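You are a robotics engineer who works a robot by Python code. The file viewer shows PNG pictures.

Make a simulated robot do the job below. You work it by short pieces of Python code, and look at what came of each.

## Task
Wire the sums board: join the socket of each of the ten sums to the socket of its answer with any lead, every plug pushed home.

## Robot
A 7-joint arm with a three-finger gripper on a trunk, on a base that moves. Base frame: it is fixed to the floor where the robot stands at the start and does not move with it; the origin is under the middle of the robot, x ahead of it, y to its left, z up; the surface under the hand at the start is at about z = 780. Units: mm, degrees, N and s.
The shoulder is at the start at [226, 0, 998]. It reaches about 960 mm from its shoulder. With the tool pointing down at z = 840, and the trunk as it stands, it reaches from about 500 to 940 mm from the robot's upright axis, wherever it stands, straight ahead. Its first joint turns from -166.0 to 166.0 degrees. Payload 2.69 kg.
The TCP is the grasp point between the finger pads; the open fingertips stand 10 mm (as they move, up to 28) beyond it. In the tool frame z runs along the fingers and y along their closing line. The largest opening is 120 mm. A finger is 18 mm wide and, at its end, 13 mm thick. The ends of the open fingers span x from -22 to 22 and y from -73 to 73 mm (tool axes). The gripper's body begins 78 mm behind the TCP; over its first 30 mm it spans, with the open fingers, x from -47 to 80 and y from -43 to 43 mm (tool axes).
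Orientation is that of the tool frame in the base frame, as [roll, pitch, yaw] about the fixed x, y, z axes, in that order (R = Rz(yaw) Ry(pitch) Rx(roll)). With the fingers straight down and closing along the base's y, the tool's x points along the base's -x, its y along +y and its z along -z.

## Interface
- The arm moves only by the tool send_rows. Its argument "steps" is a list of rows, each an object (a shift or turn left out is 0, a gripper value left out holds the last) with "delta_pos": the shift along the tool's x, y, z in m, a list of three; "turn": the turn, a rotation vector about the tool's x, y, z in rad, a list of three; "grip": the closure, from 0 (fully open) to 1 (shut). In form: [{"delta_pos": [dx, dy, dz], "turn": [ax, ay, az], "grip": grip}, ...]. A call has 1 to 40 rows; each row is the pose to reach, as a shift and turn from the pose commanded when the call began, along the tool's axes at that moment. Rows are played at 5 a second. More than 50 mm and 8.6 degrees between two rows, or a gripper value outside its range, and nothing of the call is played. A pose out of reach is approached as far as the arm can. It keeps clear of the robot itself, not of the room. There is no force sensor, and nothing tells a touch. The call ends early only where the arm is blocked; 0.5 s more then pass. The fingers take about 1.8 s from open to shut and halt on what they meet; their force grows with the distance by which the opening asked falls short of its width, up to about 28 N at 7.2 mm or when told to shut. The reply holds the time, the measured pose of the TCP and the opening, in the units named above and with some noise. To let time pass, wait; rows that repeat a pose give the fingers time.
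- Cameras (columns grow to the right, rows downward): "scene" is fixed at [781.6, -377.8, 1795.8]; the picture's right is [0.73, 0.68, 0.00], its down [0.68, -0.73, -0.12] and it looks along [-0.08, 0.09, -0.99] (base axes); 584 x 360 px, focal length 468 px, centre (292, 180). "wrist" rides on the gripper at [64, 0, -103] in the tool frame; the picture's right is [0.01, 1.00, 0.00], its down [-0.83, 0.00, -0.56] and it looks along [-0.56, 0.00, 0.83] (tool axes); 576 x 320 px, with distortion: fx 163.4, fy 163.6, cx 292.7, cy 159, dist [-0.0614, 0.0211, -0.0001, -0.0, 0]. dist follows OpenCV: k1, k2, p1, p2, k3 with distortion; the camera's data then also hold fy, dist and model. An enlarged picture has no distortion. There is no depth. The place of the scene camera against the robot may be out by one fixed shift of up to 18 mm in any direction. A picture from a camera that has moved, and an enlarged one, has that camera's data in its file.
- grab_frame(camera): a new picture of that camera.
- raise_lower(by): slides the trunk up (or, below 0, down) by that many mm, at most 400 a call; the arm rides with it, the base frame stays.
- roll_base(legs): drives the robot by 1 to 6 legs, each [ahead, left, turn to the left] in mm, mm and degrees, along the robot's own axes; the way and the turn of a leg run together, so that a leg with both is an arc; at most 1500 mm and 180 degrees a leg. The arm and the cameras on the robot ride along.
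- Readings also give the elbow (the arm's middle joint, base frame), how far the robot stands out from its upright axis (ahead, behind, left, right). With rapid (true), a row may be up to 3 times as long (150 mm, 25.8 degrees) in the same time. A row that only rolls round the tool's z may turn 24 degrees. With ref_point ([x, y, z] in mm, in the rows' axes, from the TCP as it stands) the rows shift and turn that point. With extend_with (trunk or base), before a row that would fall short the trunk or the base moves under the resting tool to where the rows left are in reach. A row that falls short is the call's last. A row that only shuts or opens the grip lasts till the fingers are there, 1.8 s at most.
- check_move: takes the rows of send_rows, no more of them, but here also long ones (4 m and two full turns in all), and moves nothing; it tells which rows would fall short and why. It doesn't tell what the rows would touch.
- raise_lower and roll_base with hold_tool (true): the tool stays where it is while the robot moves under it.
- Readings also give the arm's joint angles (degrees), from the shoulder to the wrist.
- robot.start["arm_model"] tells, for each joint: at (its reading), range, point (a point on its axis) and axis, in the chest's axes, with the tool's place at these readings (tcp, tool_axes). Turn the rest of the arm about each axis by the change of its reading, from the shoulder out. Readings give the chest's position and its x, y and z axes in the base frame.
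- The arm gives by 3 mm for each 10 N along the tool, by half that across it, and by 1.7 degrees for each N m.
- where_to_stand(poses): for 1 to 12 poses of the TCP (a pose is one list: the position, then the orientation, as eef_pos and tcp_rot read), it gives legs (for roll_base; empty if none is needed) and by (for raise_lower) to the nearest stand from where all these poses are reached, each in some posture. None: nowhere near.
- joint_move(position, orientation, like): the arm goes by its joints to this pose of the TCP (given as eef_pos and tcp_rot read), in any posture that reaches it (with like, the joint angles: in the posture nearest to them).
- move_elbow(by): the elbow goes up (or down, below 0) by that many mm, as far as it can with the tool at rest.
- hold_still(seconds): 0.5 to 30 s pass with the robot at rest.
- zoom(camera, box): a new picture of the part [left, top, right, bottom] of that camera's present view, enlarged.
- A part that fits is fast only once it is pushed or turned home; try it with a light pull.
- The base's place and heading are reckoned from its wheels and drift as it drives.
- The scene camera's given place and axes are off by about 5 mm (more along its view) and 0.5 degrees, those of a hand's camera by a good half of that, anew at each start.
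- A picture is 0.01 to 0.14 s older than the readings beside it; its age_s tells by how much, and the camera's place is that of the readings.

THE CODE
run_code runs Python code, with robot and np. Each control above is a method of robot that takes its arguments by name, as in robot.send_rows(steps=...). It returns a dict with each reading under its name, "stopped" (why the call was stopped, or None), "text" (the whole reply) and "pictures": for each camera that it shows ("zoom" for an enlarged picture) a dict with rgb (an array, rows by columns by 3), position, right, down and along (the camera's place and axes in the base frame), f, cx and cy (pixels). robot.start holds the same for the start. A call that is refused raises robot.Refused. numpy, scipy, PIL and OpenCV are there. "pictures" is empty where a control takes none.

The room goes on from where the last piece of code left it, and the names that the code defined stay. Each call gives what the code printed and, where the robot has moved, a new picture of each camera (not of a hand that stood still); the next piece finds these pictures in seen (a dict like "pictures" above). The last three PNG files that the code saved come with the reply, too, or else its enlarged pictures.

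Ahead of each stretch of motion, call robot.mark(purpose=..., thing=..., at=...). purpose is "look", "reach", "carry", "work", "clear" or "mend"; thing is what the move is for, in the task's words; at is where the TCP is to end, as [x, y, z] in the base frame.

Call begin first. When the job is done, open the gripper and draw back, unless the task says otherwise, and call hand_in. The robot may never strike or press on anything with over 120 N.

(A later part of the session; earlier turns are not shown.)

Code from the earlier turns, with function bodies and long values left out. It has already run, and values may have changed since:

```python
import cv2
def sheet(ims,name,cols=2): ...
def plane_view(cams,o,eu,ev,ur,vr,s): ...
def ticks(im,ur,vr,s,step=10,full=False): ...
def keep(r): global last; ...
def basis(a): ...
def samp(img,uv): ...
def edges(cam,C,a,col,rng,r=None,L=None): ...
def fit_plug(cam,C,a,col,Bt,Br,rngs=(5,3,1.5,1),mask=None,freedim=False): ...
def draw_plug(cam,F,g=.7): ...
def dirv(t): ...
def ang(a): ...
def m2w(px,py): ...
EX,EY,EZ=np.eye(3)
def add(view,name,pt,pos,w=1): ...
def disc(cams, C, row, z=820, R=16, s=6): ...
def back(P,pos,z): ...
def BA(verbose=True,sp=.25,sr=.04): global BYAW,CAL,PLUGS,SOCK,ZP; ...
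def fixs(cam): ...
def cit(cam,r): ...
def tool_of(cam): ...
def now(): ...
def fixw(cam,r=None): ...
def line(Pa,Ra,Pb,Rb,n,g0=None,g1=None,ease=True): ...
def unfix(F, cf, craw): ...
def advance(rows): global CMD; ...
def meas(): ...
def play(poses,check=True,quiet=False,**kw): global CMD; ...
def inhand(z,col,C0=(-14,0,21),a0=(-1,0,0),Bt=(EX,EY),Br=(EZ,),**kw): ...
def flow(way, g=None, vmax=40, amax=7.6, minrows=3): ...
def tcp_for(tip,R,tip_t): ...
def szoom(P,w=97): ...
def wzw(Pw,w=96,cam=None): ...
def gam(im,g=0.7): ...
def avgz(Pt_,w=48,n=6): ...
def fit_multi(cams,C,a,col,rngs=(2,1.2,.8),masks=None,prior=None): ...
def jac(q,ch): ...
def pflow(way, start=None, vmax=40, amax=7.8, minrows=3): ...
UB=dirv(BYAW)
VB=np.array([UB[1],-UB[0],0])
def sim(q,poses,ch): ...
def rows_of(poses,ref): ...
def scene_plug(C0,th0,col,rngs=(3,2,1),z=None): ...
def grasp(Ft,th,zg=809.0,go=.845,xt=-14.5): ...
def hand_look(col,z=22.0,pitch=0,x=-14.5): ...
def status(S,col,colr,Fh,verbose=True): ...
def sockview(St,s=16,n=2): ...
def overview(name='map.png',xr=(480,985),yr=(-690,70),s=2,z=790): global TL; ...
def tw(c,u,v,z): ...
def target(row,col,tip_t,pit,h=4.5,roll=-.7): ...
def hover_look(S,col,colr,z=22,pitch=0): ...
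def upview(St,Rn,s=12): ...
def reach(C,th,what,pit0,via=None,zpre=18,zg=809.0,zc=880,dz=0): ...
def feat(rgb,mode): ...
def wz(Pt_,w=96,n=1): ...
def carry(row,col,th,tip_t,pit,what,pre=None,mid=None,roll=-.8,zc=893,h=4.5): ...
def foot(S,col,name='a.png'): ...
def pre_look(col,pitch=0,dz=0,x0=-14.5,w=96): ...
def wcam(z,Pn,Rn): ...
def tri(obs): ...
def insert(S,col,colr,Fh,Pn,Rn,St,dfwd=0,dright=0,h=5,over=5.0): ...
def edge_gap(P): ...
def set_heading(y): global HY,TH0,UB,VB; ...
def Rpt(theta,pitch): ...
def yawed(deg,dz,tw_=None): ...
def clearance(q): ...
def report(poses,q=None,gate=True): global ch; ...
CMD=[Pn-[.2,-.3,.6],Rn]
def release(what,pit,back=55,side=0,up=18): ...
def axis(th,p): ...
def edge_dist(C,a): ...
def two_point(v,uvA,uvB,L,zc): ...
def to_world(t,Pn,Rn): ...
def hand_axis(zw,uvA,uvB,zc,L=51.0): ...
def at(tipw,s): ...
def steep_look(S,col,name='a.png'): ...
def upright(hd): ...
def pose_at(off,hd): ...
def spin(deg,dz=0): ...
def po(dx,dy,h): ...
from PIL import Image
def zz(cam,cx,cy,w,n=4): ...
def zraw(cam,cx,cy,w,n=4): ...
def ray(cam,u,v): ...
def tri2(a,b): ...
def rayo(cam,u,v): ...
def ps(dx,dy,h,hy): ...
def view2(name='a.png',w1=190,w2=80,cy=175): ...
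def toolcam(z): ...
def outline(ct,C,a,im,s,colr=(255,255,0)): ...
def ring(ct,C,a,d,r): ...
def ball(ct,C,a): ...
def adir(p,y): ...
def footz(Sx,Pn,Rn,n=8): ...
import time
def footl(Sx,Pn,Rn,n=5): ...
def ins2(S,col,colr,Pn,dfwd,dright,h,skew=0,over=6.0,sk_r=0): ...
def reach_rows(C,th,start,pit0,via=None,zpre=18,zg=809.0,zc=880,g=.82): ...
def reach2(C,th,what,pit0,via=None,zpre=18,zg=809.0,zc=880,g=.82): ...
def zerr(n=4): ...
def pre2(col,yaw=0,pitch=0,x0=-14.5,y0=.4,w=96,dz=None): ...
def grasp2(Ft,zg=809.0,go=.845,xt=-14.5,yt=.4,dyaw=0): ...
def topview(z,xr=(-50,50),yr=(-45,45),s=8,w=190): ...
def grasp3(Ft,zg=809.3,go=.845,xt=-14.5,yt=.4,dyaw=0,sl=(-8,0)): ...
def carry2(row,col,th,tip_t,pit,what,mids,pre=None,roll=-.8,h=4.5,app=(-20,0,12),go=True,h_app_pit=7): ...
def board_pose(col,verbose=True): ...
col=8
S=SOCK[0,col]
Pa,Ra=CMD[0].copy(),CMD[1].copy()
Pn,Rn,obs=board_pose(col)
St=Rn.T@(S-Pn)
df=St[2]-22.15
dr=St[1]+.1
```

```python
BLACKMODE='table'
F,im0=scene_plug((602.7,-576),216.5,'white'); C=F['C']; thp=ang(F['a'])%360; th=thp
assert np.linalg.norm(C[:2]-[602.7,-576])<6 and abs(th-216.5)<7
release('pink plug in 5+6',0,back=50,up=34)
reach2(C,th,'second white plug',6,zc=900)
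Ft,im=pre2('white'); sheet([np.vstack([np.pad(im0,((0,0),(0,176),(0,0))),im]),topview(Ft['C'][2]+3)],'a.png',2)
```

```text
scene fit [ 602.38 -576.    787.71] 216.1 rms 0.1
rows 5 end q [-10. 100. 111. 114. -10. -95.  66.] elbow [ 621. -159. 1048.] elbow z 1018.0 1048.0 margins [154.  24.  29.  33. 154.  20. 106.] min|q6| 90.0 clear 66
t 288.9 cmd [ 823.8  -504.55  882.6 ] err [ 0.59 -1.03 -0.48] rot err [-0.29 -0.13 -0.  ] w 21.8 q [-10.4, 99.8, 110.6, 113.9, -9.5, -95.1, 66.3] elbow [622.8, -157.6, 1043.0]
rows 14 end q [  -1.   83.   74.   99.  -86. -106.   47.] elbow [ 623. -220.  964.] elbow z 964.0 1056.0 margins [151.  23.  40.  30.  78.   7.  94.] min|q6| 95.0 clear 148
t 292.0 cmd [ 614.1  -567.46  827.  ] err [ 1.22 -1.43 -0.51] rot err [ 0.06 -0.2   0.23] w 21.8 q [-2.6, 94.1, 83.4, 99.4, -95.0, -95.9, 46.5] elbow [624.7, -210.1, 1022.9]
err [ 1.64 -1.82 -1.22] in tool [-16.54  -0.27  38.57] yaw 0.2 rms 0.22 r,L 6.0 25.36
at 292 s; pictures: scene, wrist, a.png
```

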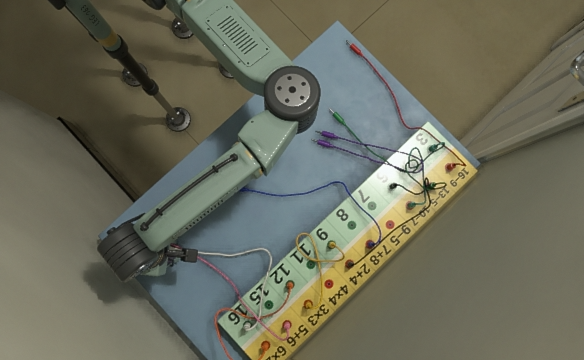

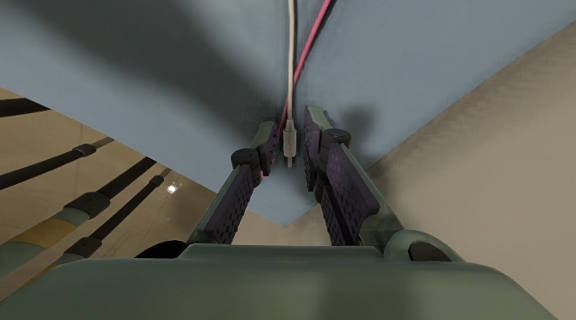

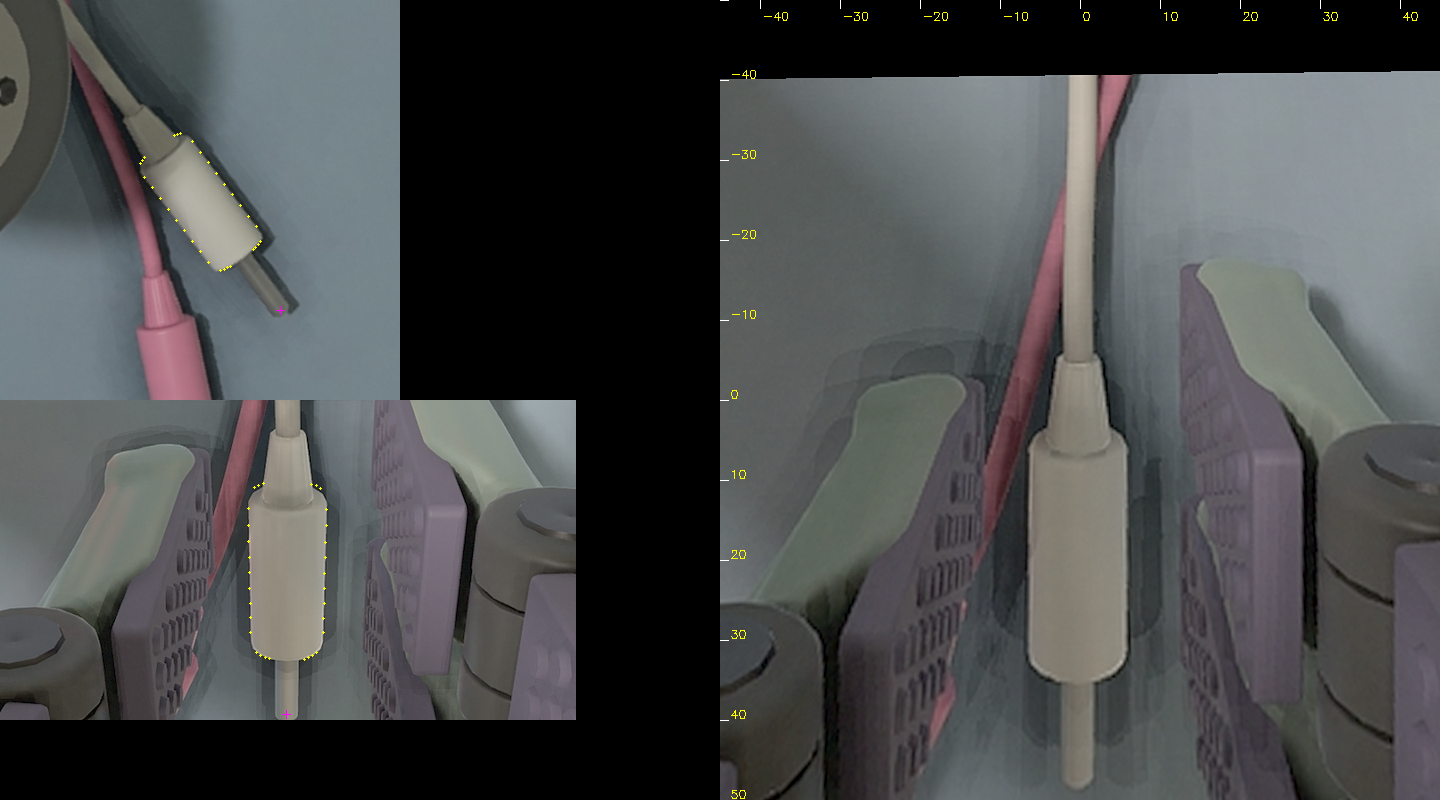

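```python
grasp2(Ft,812.0,go=.868,xt=-14.0,yt=.1)
Fh,im2=hand_look('white',z=24.5); sheet([im2],'a.png')
```

```text
t 293.7 cmd [ 611.83 -568.66  812.  ] err [ 0.58 -1.05 -0.11] rot err [ 0.07 -0.08  0.07] w 11.9 q [-2.6, 93.0, 85.0, 100.1, -93.7, -94.5, 46.1] elbow [624.6, -209.4, 1017.1]
in hand [-12.24   0.3   24.5 ] [-1.   -0.03  0.  ] rms 0.23 r,L 5.91 25.6
at 294 s; pictures: scene, wrist, a.png
```

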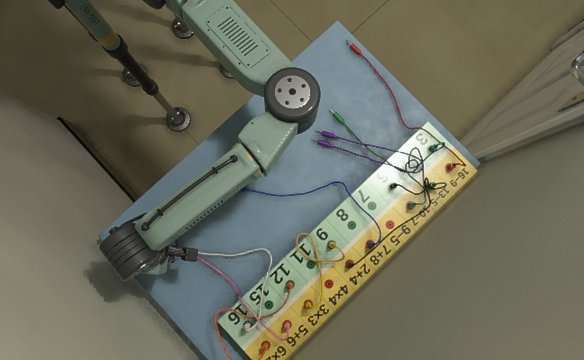

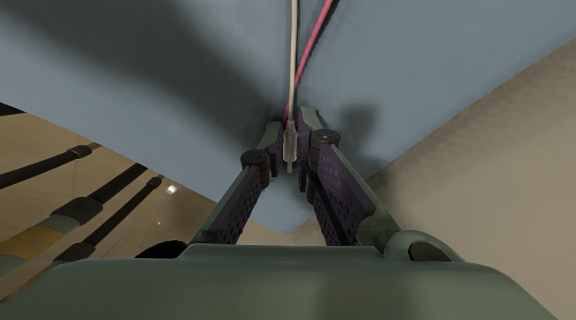

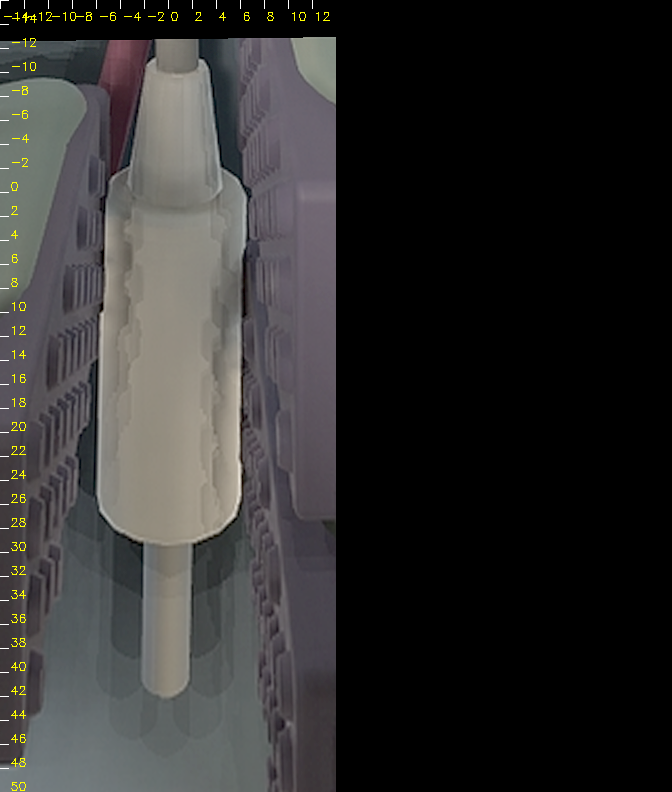

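```python
tip_t=np.array([-40.2,-.4,24.2]); pit=5.; col=6; S=SOCK[0,col]
mids=[(660,-470,885,.6,70),(765,-390,918,.2,32)]
carry2(0,col,th,tip_t,pit,'white plug to the socket of 4x4',mids,app=(-7,-4,40),roll=-1.3,h=5,h_app_pit=4)
BLACKMODE='board'
Pn,Rn,St,Fh=hover_look(S,col,'white',z=24.2,pitch=0)
```

```text
rows 15 end q [-28.  99. 113. 116.  -0. -82.  64.] elbow [ 597.  -51. 1041.] elbow z 1028.0 1104.0 margins [129.  16.  34.  15.  69.  18. 101.] min|q6| 80.0 clear 107
t 297.1 cmd [ 884.15 -389.49  867.73] err [ 0.76 -1.36  0.15] rot err [ 0.07 -0.21  0.36] w 11.9 q [-27.6, 99.9, 113.2, 116.2, -0.7, -82.1, 64.2] elbow [596.8, -54.0, 1039.1]
discs [(0, 3), (0, 6), (0, 9), (1, 4), (1, 6)] res [0.01 0.11 0.   0.   0.12] tcp-cmd [0.56 0.48 0.22] sd [0.11 0.11 0.11] rot-cmd [ 0.1  -0.21  0.33]
socket in tool [-45.55   0.2   23.96]
in hand [-15.3    0.08  24.2 ] [-1.   -0.02  0.  ] rms 0.39 r,L 6.17 132.34
at 297 s; pictures: scene, wrist, a.png
```

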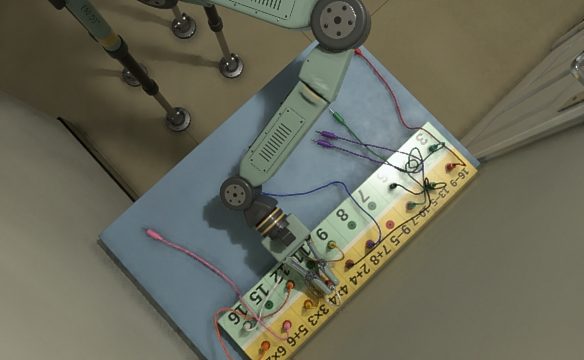

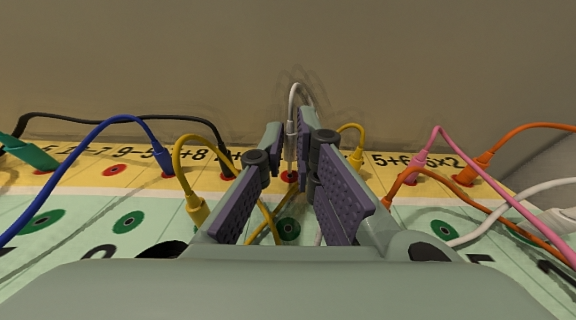

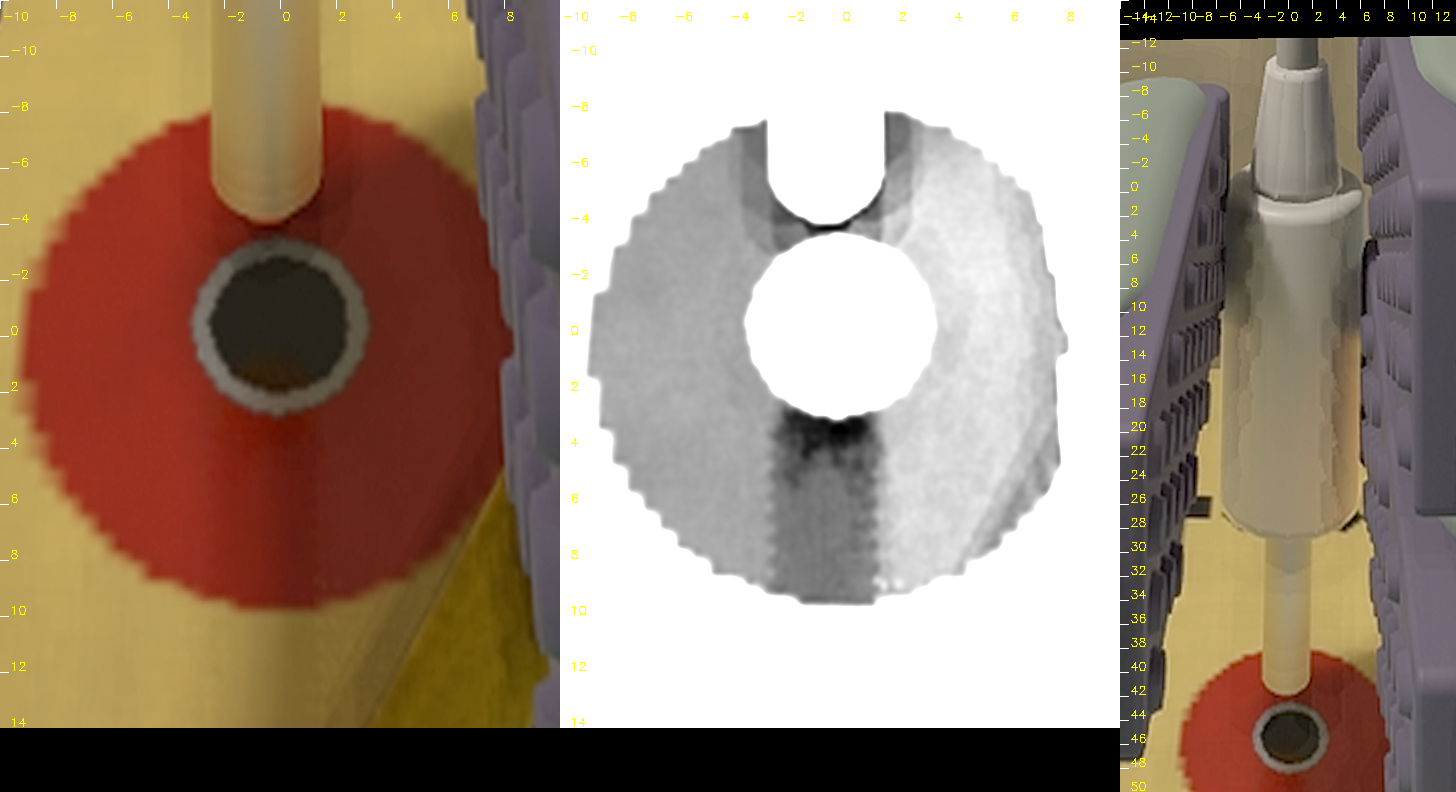

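```python
def refl(St,Rn,n=16):
    c=avgz(St,40,n); v=plane_view([c],St,Rn.T@VB,-(Rn.T@EZ),(-6,6),(-8,9),44).astype(float); out=[]
    m=v[int(7*44):int(9*44),int(4.5*44):int(7.5*44)].reshape(-1,3); mu=m.mean(0)
    out.append(np.clip((cv2.GaussianBlur(v,(0,0),3)-mu)*9+128,0,255))
    m=v[int(11.5*44):int(14*44),int(2*44):int(8*44)].reshape(-1,3); mu=m.mean(0)
    out.append(np.clip((cv2.GaussianBlur(v,(0,0),3)-mu)*7+128,0,255))
    sheet([ticks(x.astype(np.uint8),(-6,6),(-8,9),44,1) for x in [gam(v.astype(np.uint8))]+out],'a.png',3)
refl(St,Rn)
```

```text
at 297 s; pictures: a.png
```

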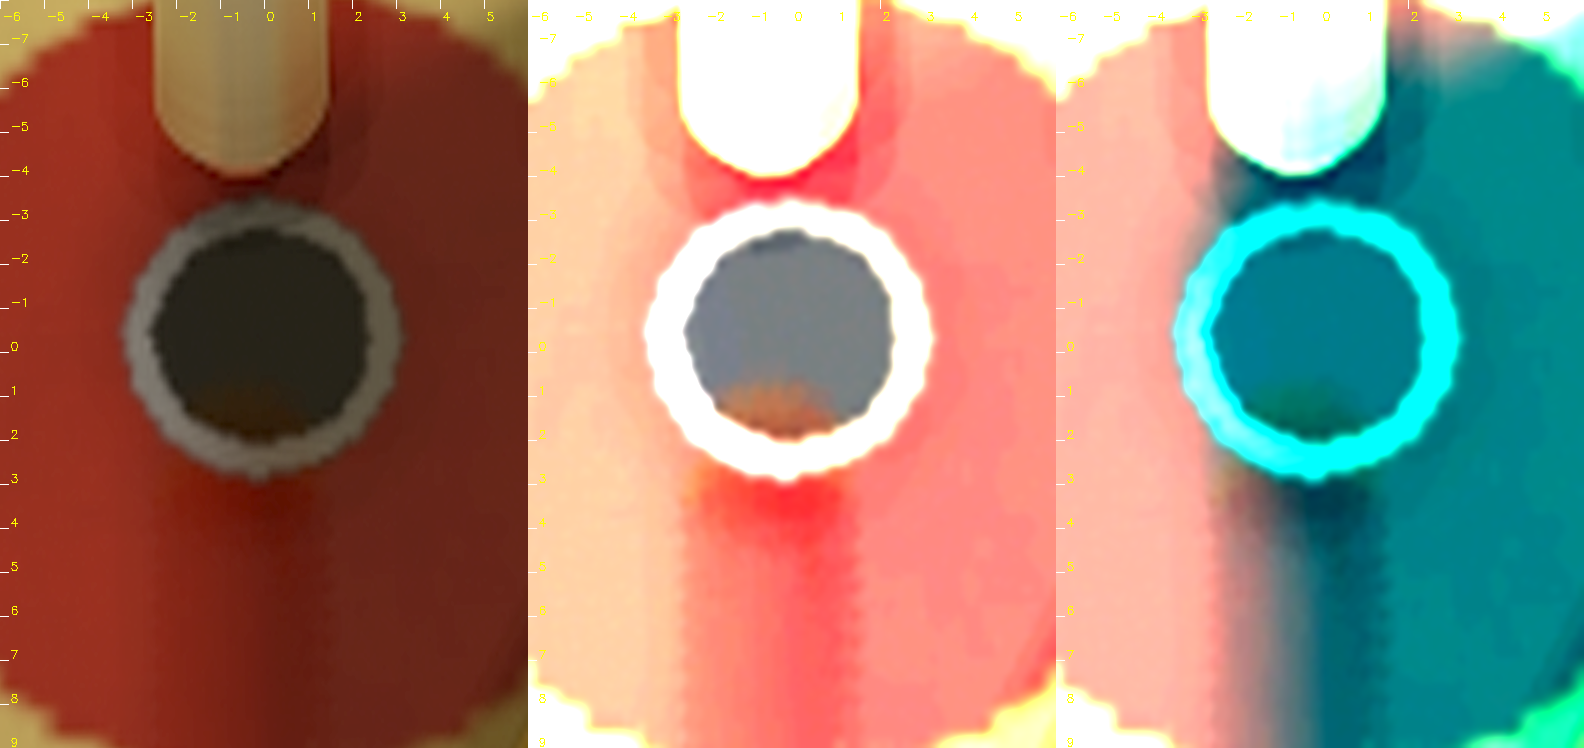

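```python
print(ins2(S,col,'white',Pn,-1.3,.47,3.9,skew=-2.8))
```

```text
entry lag 1.35 socket in tool [-36.89   0.04  25.92]
press lag 5.41 socket in tool [-26.15   0.4   25.7 ]
pull lag -1.39 socket in tool [-25.8    0.41  25.76] t 300.7 elbow [601.7, -57.4, 1026.5]
True
at 301 s; pictures: scene, wrist, a.png
```

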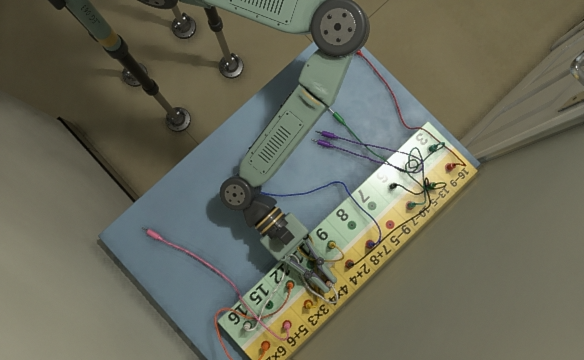

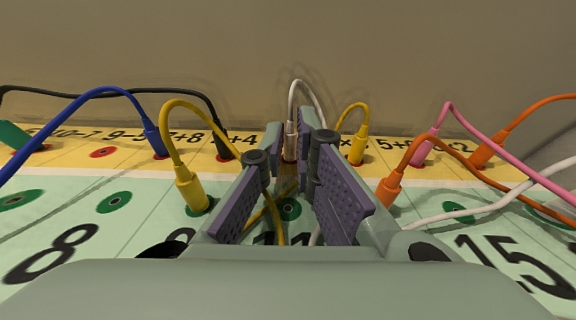

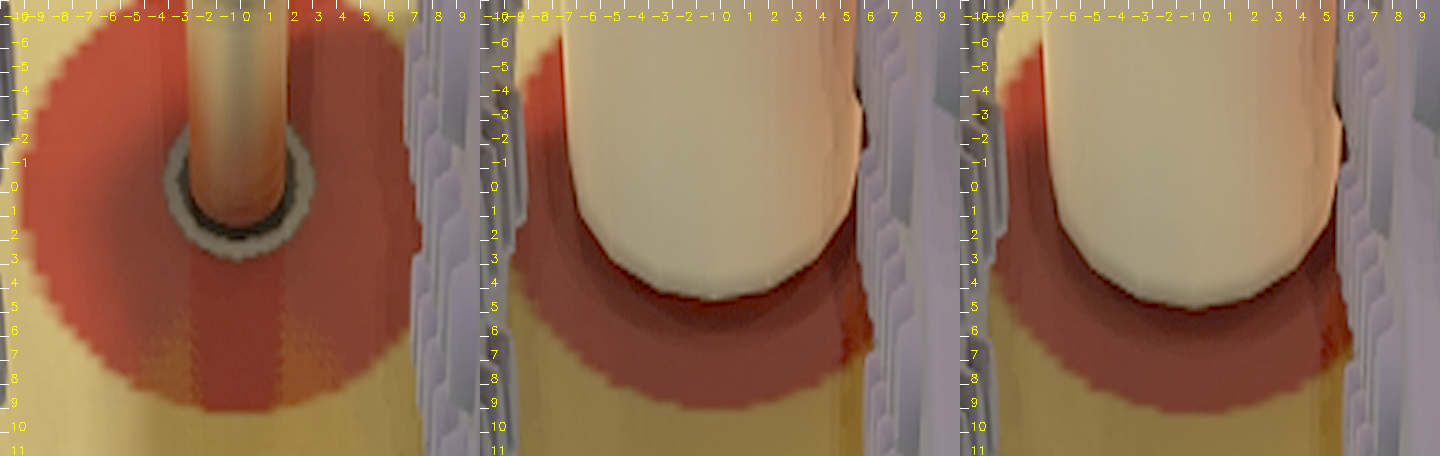

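```python
def regrip_press(S,col,colr,up=3.0,gap=1.0,over=5.0,fwd=0):
    Ra=CMD[1].copy(); P0=CMD[0]-[0,0,1.2]; P1=P0+[0,0,up]+UB*fwd
    robot.mark(purpose='mend',thing=f'{colr} plug: grip it higher and press it home',at=(P1-[0,0,gap]).tolist())
    play([(P0,Ra,.85),(P1,Ra,.85),(P1,Ra,.85),(P1,Ra,1)],quiet=True)
    Pn,Rn,obs=board_pose(col,verbose=False); bias=Pn[2]-CMD[0][2]; print('regrip',Rn.T@(S-Pn),bias)
    play(line(P1,Ra,P1-[0,0,gap+over],Ra,3,1,1),quiet=True)
    Pn,Rn,obs=board_pose(col,verbose=False); ims=[footl(S,Pn,Rn)]; print('press lag',round(Pn[2]-CMD[0][2]-bias,2),Rn.T@(S-Pn))
    Pp=CMD[0].copy(); Pp[2]=Pn[2]-bias+1.4
    play(line(CMD[0],Ra,Pp,Ra,2,1,1),quiet=True)
    Pn,Rn,obs=board_pose(col,verbose=False); ims.append(footl(S,Pn,Rn)); print('pull lag',round(Pn[2]-CMD[0][2]-bias,2),Rn.T@(S-Pn)); sheet(ims,'a.png',2)
regrip_press(S,col,'white',fwd=1.0)
overview()
```

```text
regrip [-30.18   0.05  25.5 ] 1.4565491670957726
press lag 5.11 [-29.59  -0.13  25.52]
pull lag -1.19 [-29.61   0.13  25.4 ]
at 304 s; pictures: scene, wrist, a.png, map.png
```

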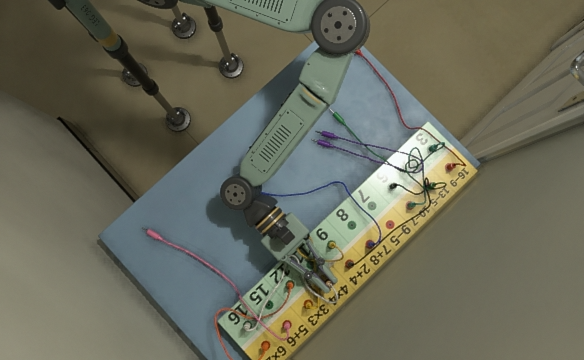

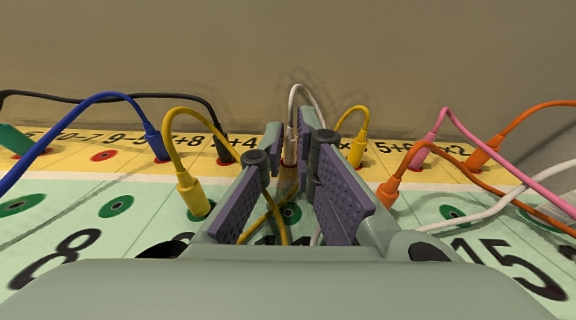

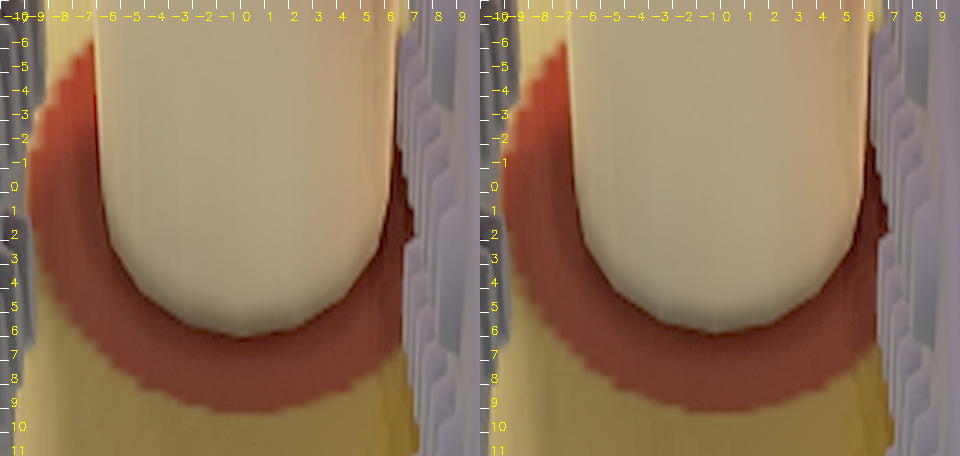

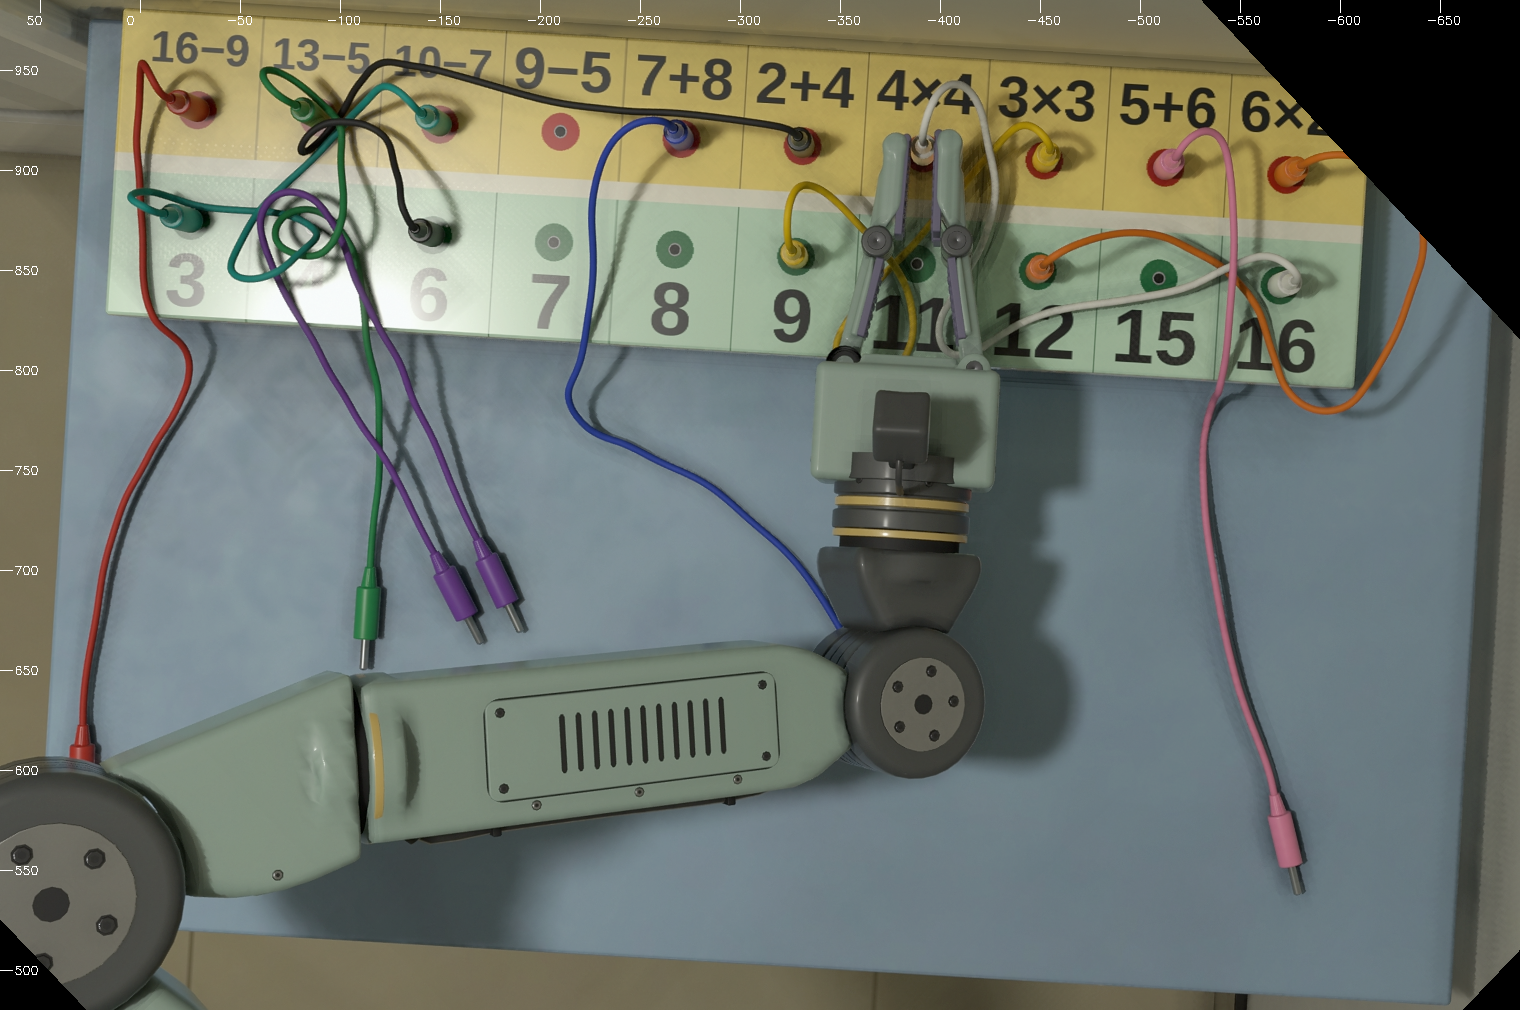

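```python
F,im0=scene_plug((565.5,-572),192,'pink'); C=F['C']; th=ang(F['a'])%360
assert np.linalg.norm(C[:2]-[565.5,-572])<4 and abs(th-192)<7
release('white plug in 4x4',5,back=50,up=34)
reach2(C,th,'second pink plug',11,zc=900)
Ft,im=pre2('pink'); sheet([im0,im],'a.png',2)
```

```text
scene fit [ 565.2  -572.71  787.71] 193.2 rms 0.13
rows 5 end q [-31. 103. 107. 127. -11. -86.  69.] elbow [ 584.  -37. 1065.] elbow z 1029.0 1065.0 margins [133.  21.  33.  20. 153.  28. 103.] min|q6| 82.0 clear 90
t 305.4 cmd [ 831.12 -386.81  885.95] err [ 0.95 -0.27 -0.29] rot err [-0.09  0.01  0.15] w 21.8 q [-30.9, 103.6, 107.7, 126.5, -11.0, -85.9, 68.1] elbow [588.6, -39.7, 1066.0]
rows 14 end q [ -2.  95.  84. 104. -97. -95.  64.] elbow [ 625. -212. 1029.] elbow z 1029.0 1094.0 margins [133.  18.  43.  18.  67.  17.  88.] min|q6| 85.0 clear 170
t 308.7 cmd [ 579.32 -569.41  827.  ] err [ 0.73 -1.18  0.19] rot err [0.05 0.17 0.17] w 21.8 q [-1.9, 94.8, 83.5, 104.0, -96.5, -95.1, 64.1] elbow [625.0, -211.1, 1030.7]
err [ 1.08 -1.36  1.28] in tool [-17.67   0.49  41.07] yaw 0.1 rms 0.12 r,L 6.03 25.65
at 309 s; pictures: scene, wrist, a.png
```

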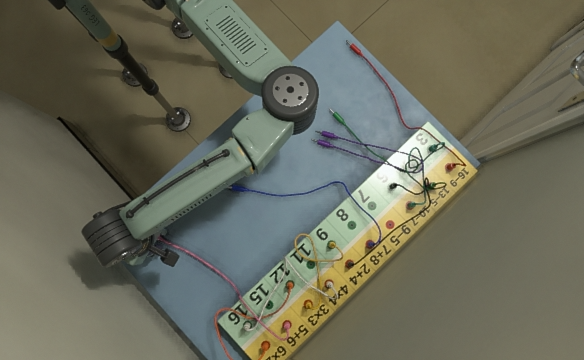

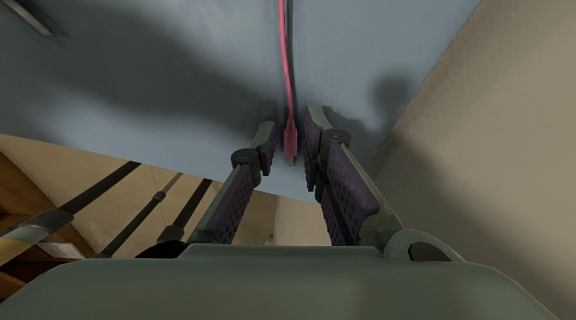

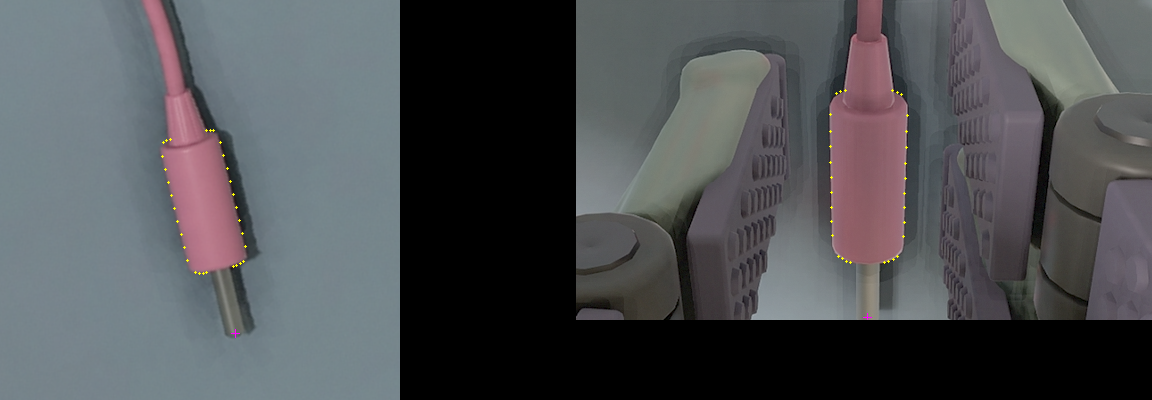

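```python
grasp2(Ft,808.6,xt=-15.8,yt=.4)
Fh,im2=hand_look('pink',z=22); sheet([im2],'a.png')
overview(xr=(740,950),yr=(-600,-290),s=4.5,z=826)
```

```text
t 310.4 cmd [ 577.52 -569.92  808.6 ] err [ 1.66 -1.11  0.45] rot err [0.15 0.13 0.13] w 11.9 q [-2.0, 93.7, 85.6, 104.7, -94.8, -93.4, 63.8] elbow [625.5, -211.0, 1016.6]
in hand [-15.53   0.25  22.  ] [-1.   -0.03  0.  ] rms 0.3 r,L 5.91 25.45
at 310 s; pictures: scene, wrist, a.png, map.png
```

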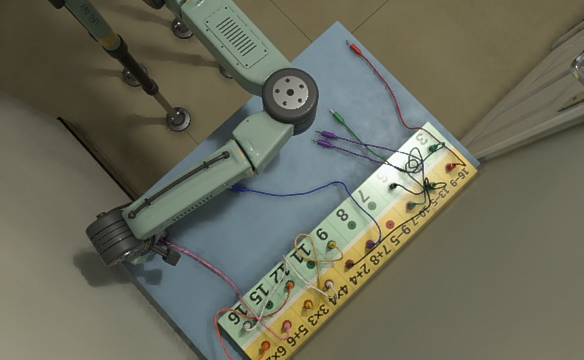

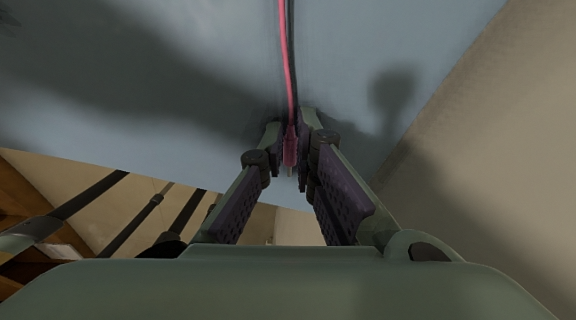

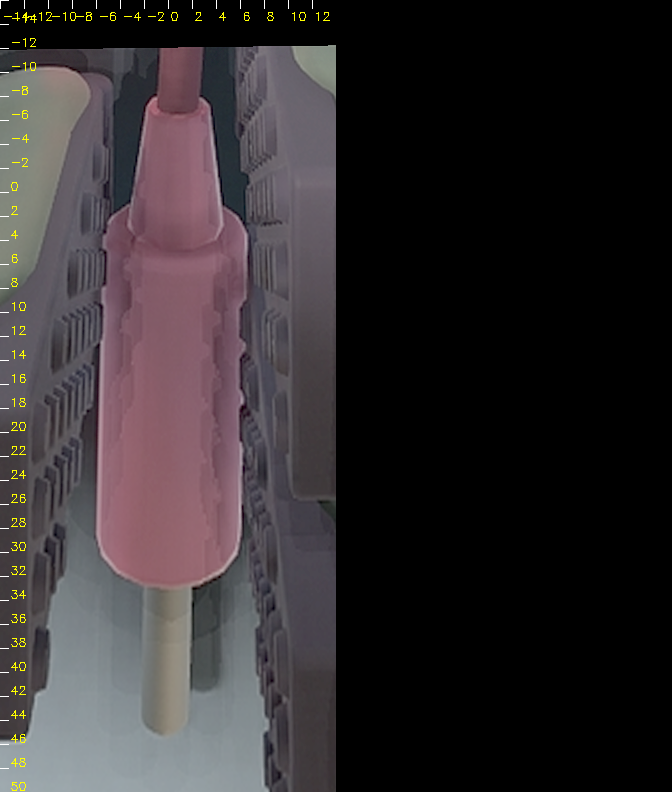

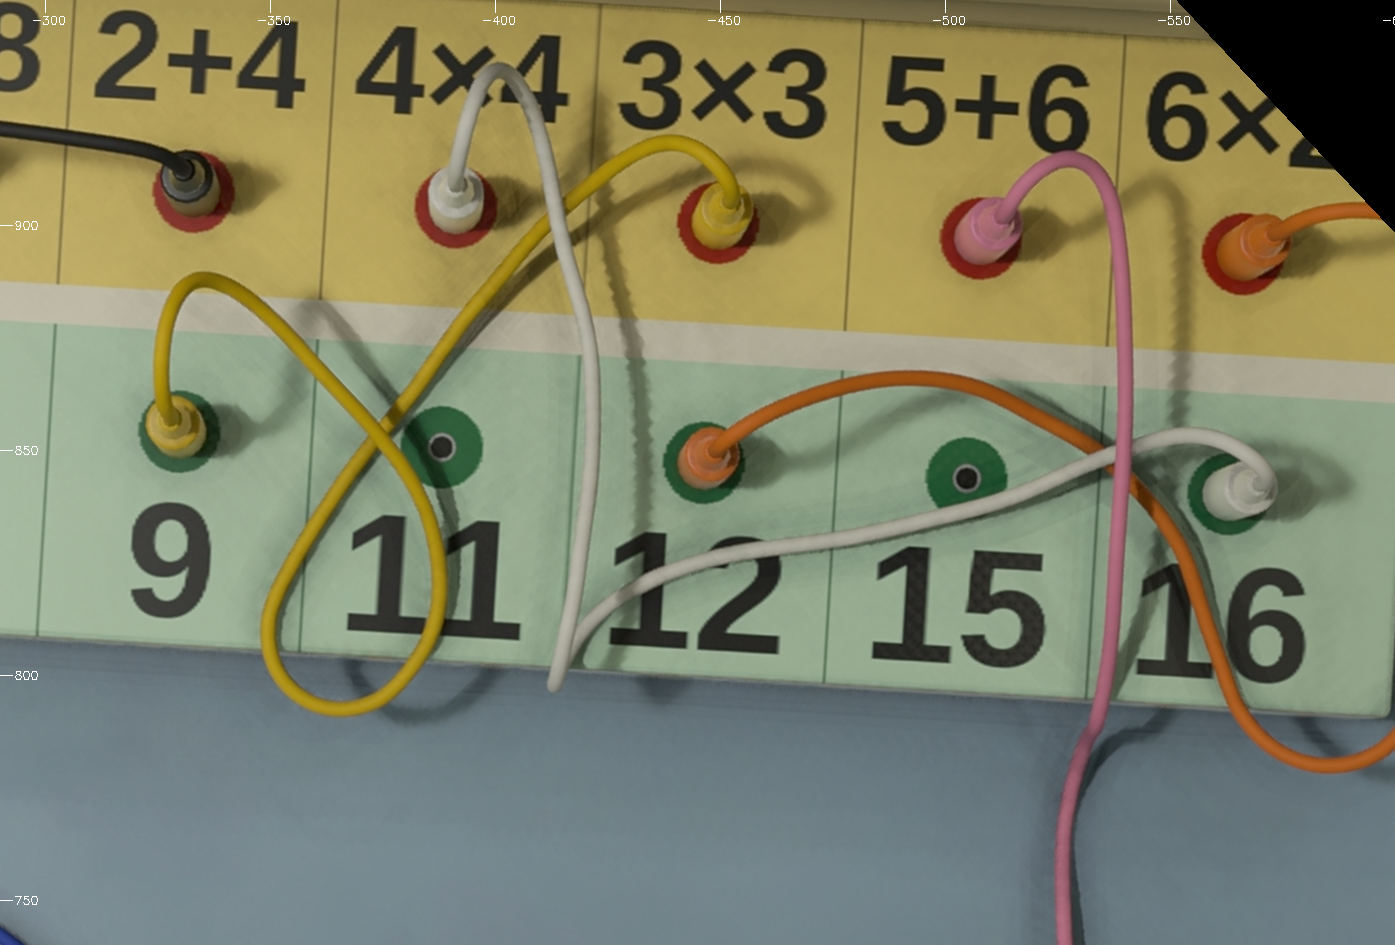

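```python
tip_t=np.array([-43.3,-.4,21.8]); pit=4.; col=6; S=SOCK[1,col]
mids=[(675,-480,885,.55,65),(770,-410,912,.17,28)]
carry2(1,col,th,tip_t,pit,'pink plug to the socket of 11',mids,app=(2,3,32),roll=-1.3,h=6.5,h_app_pit=3)
Pn,Rn,St,Fh=hover_look(S,col,'pink',z=22,pitch=0)
import shutil; Image.open('a.png').save('b.png'); refl(St,Rn,10)
```

```text
rows 14 end q [-28. 102. 115. 125.  -0. -90.  61.] elbow [ 593.  -53. 1058.] elbow z 1032.0 1110.0 margins [133.  15.  32.  16.  68.  19.  96.] min|q6| 86.0 clear 107
t 313.7 cmd [ 832.45 -386.36  871.79] err [ 0.84 -0.06  0.52] rot err [ 0.02 -0.07  0.22] w 11.9 q [-27.9, 102.7, 114.9, 125.3, -0.9, -90.1, 61.2] elbow [592.7, -52.2, 1057.2]
discs [(0, 3), (0, 4), (0, 9), (1, 4), (1, 6)] res [0.03 0.03 0.03 0.07 0.04] tcp-cmd [0.64 1.21 0.98] sd [0.11 0.14 0.15] rot-cmd [ 0.13 -0.06  0.26]
socket in tool [-50.85   0.88  21.7 ]
in hand [-15.21   0.08  22.  ] [-1.   -0.04  0.  ] rms 0.43 r,L 6.18 24.77
at 314 s; pictures: scene, wrist, b.png, a.png
```

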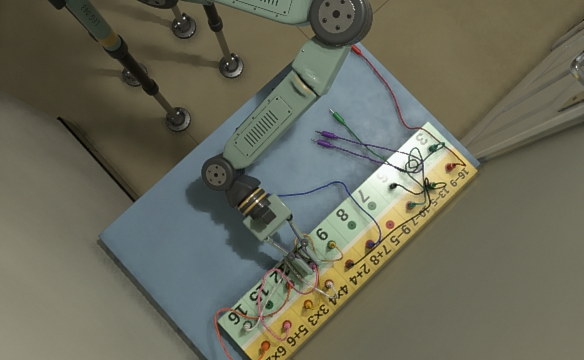

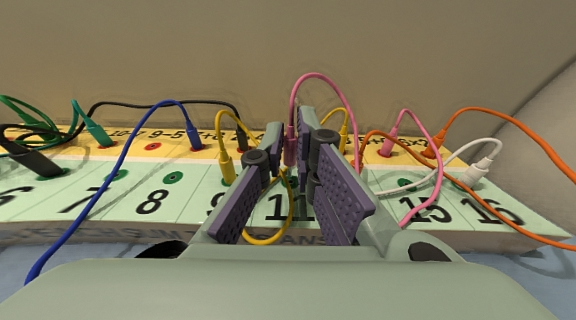

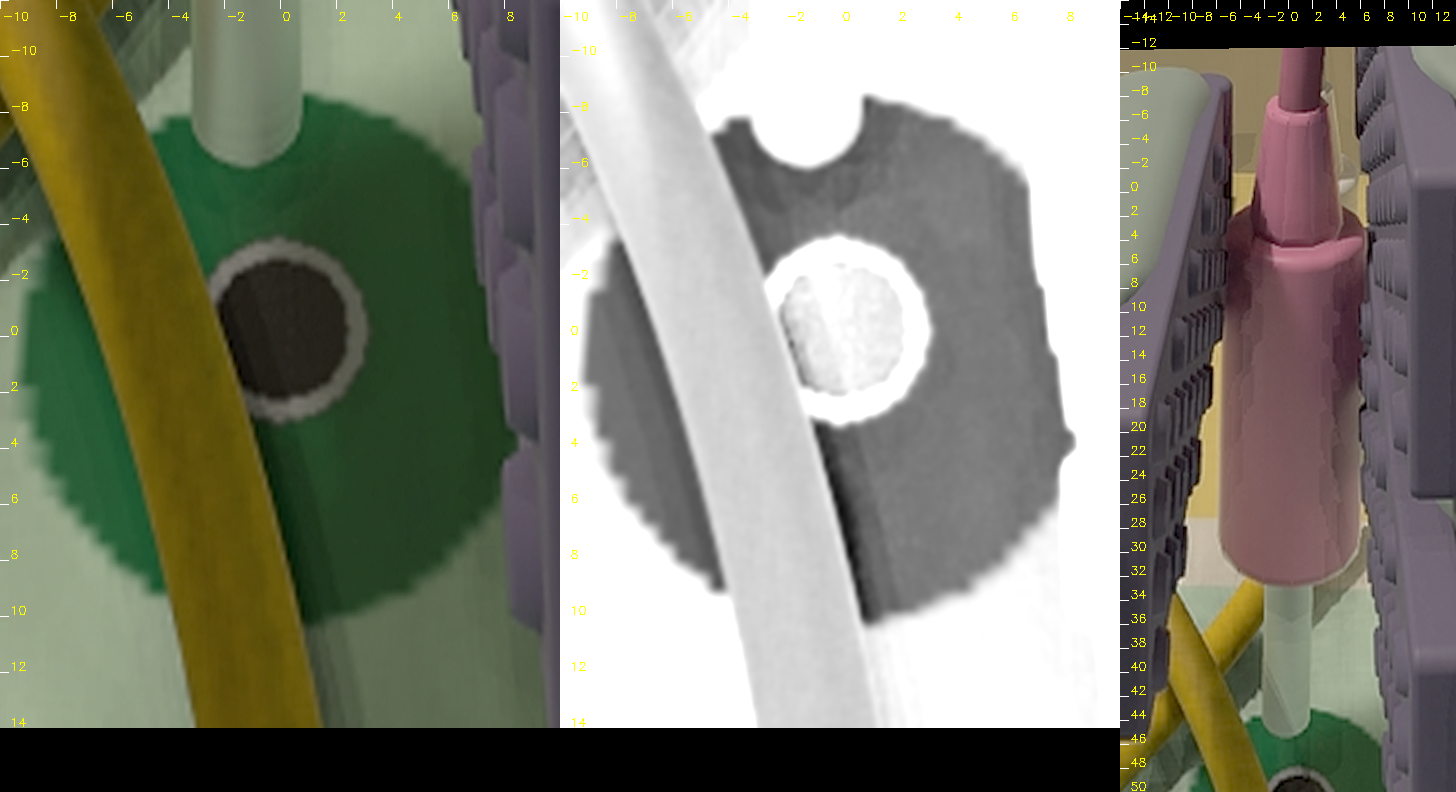

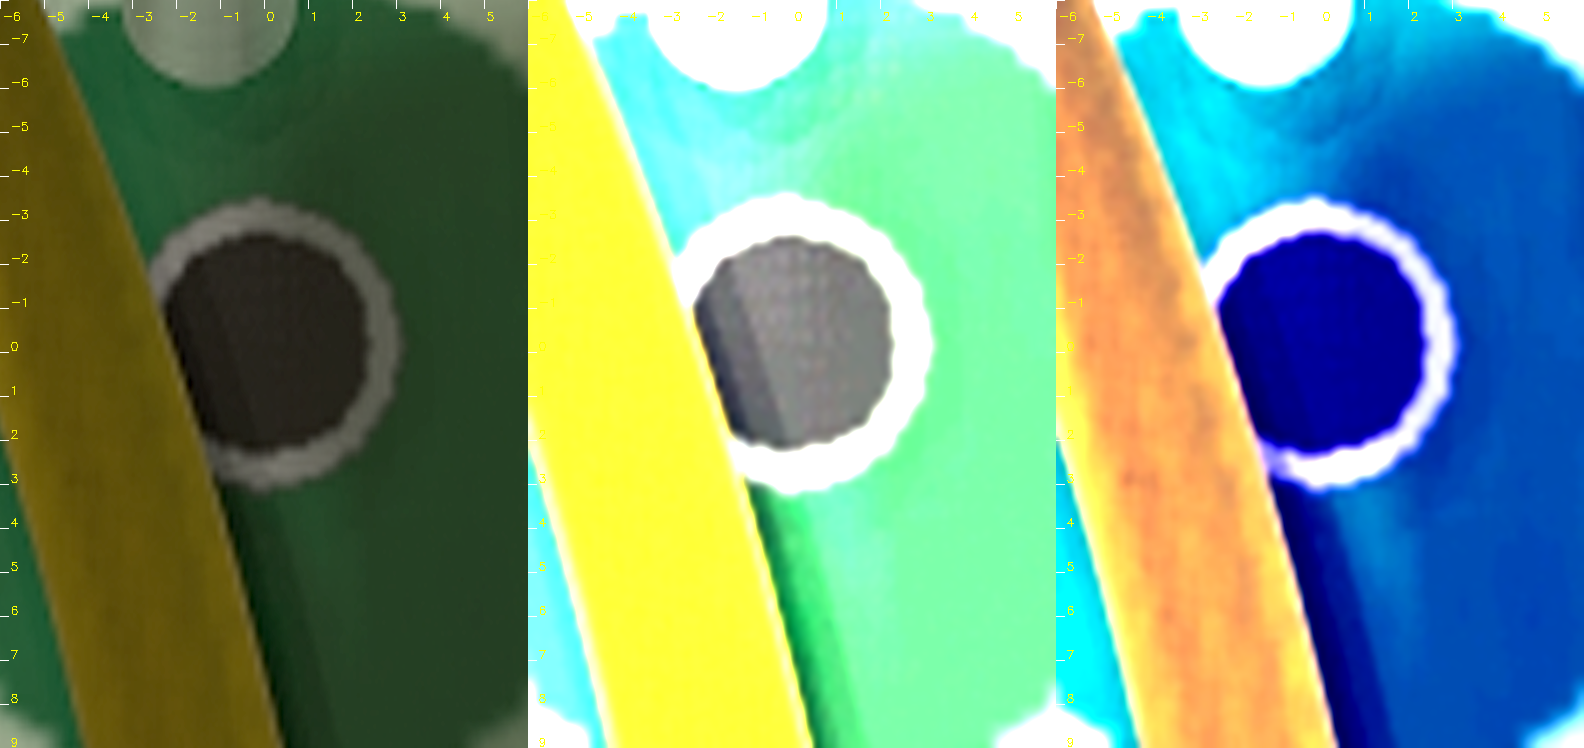

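```python
Pa,Ra=CMD[0].copy(),CMD[1].copy(); Pb=Pa-UB*.6+VB*1.2-[0,0,4.3]
play(line(Pa,Ra,Pb,Ra,3,1,1),quiet=True); time.sleep(.4)
Pn,Rn,obs=board_pose(col); St=Rn.T@(S-Pn); print(St); refl(St,Rn,14)
```

```text
discs [(0, 3), (0, 5), (0, 9), (1, 3), (1, 4), (1, 6)] res [0.02 0.02 0.01 0.02 0.05 0.  ] tcp-cmd [0.95 0.54 1.4 ] sd [0.11 0.12 0.14] rot-cmd [0.15 0.11 0.31]
[-46.86  -0.87  21.83]
at 314 s; pictures: scene, wrist, a.png
```

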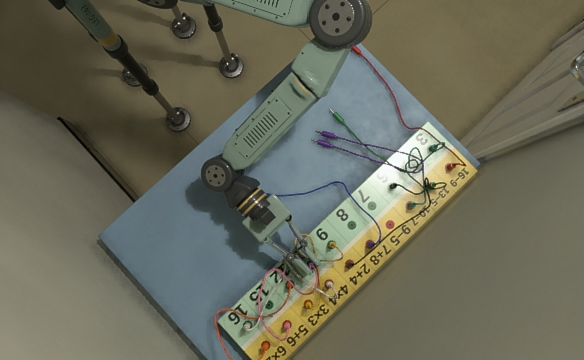

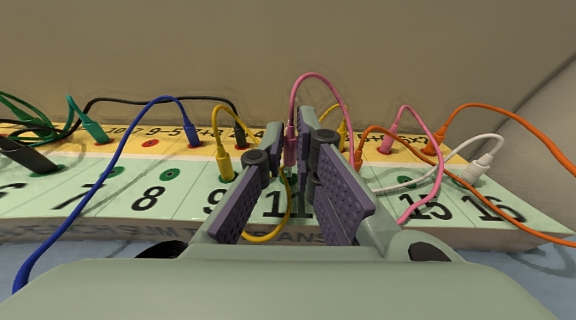

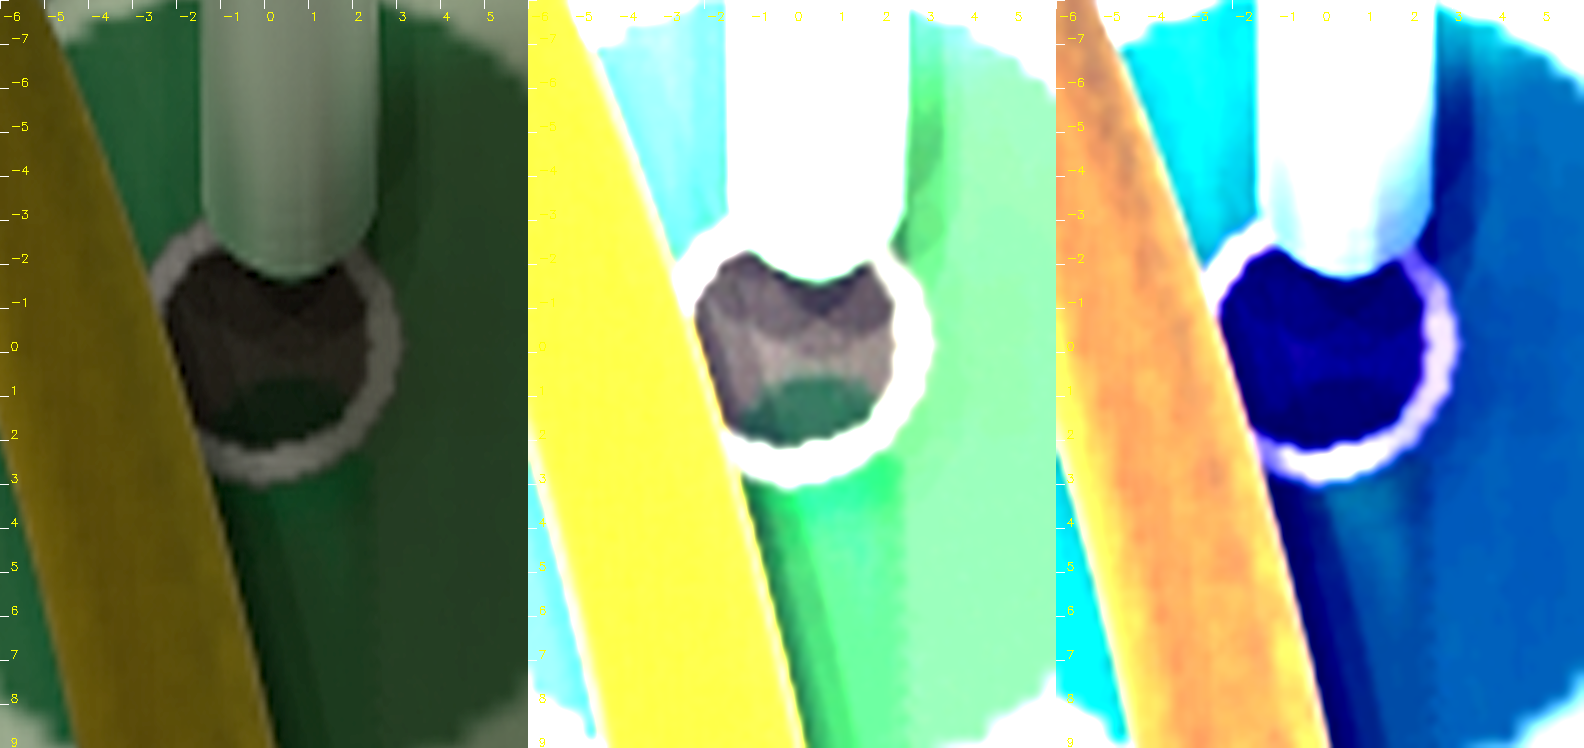

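```python
print(ins2(S,col,'pink',Pn,-.35,-.6,2.7,skew=-2.3))
```

```text
entry lag 1.1 socket in tool [-39.41  -0.12  22.46]
press lag 4.58 socket in tool [-28.11   0.23  22.08]
no discs
pull lag -1.63 socket in tool [-27.51  -1.95  22.59] t 318.0 elbow [599.1, -57.9, 1039.5]
True
at 318 s; pictures: scene, wrist, a.png
```

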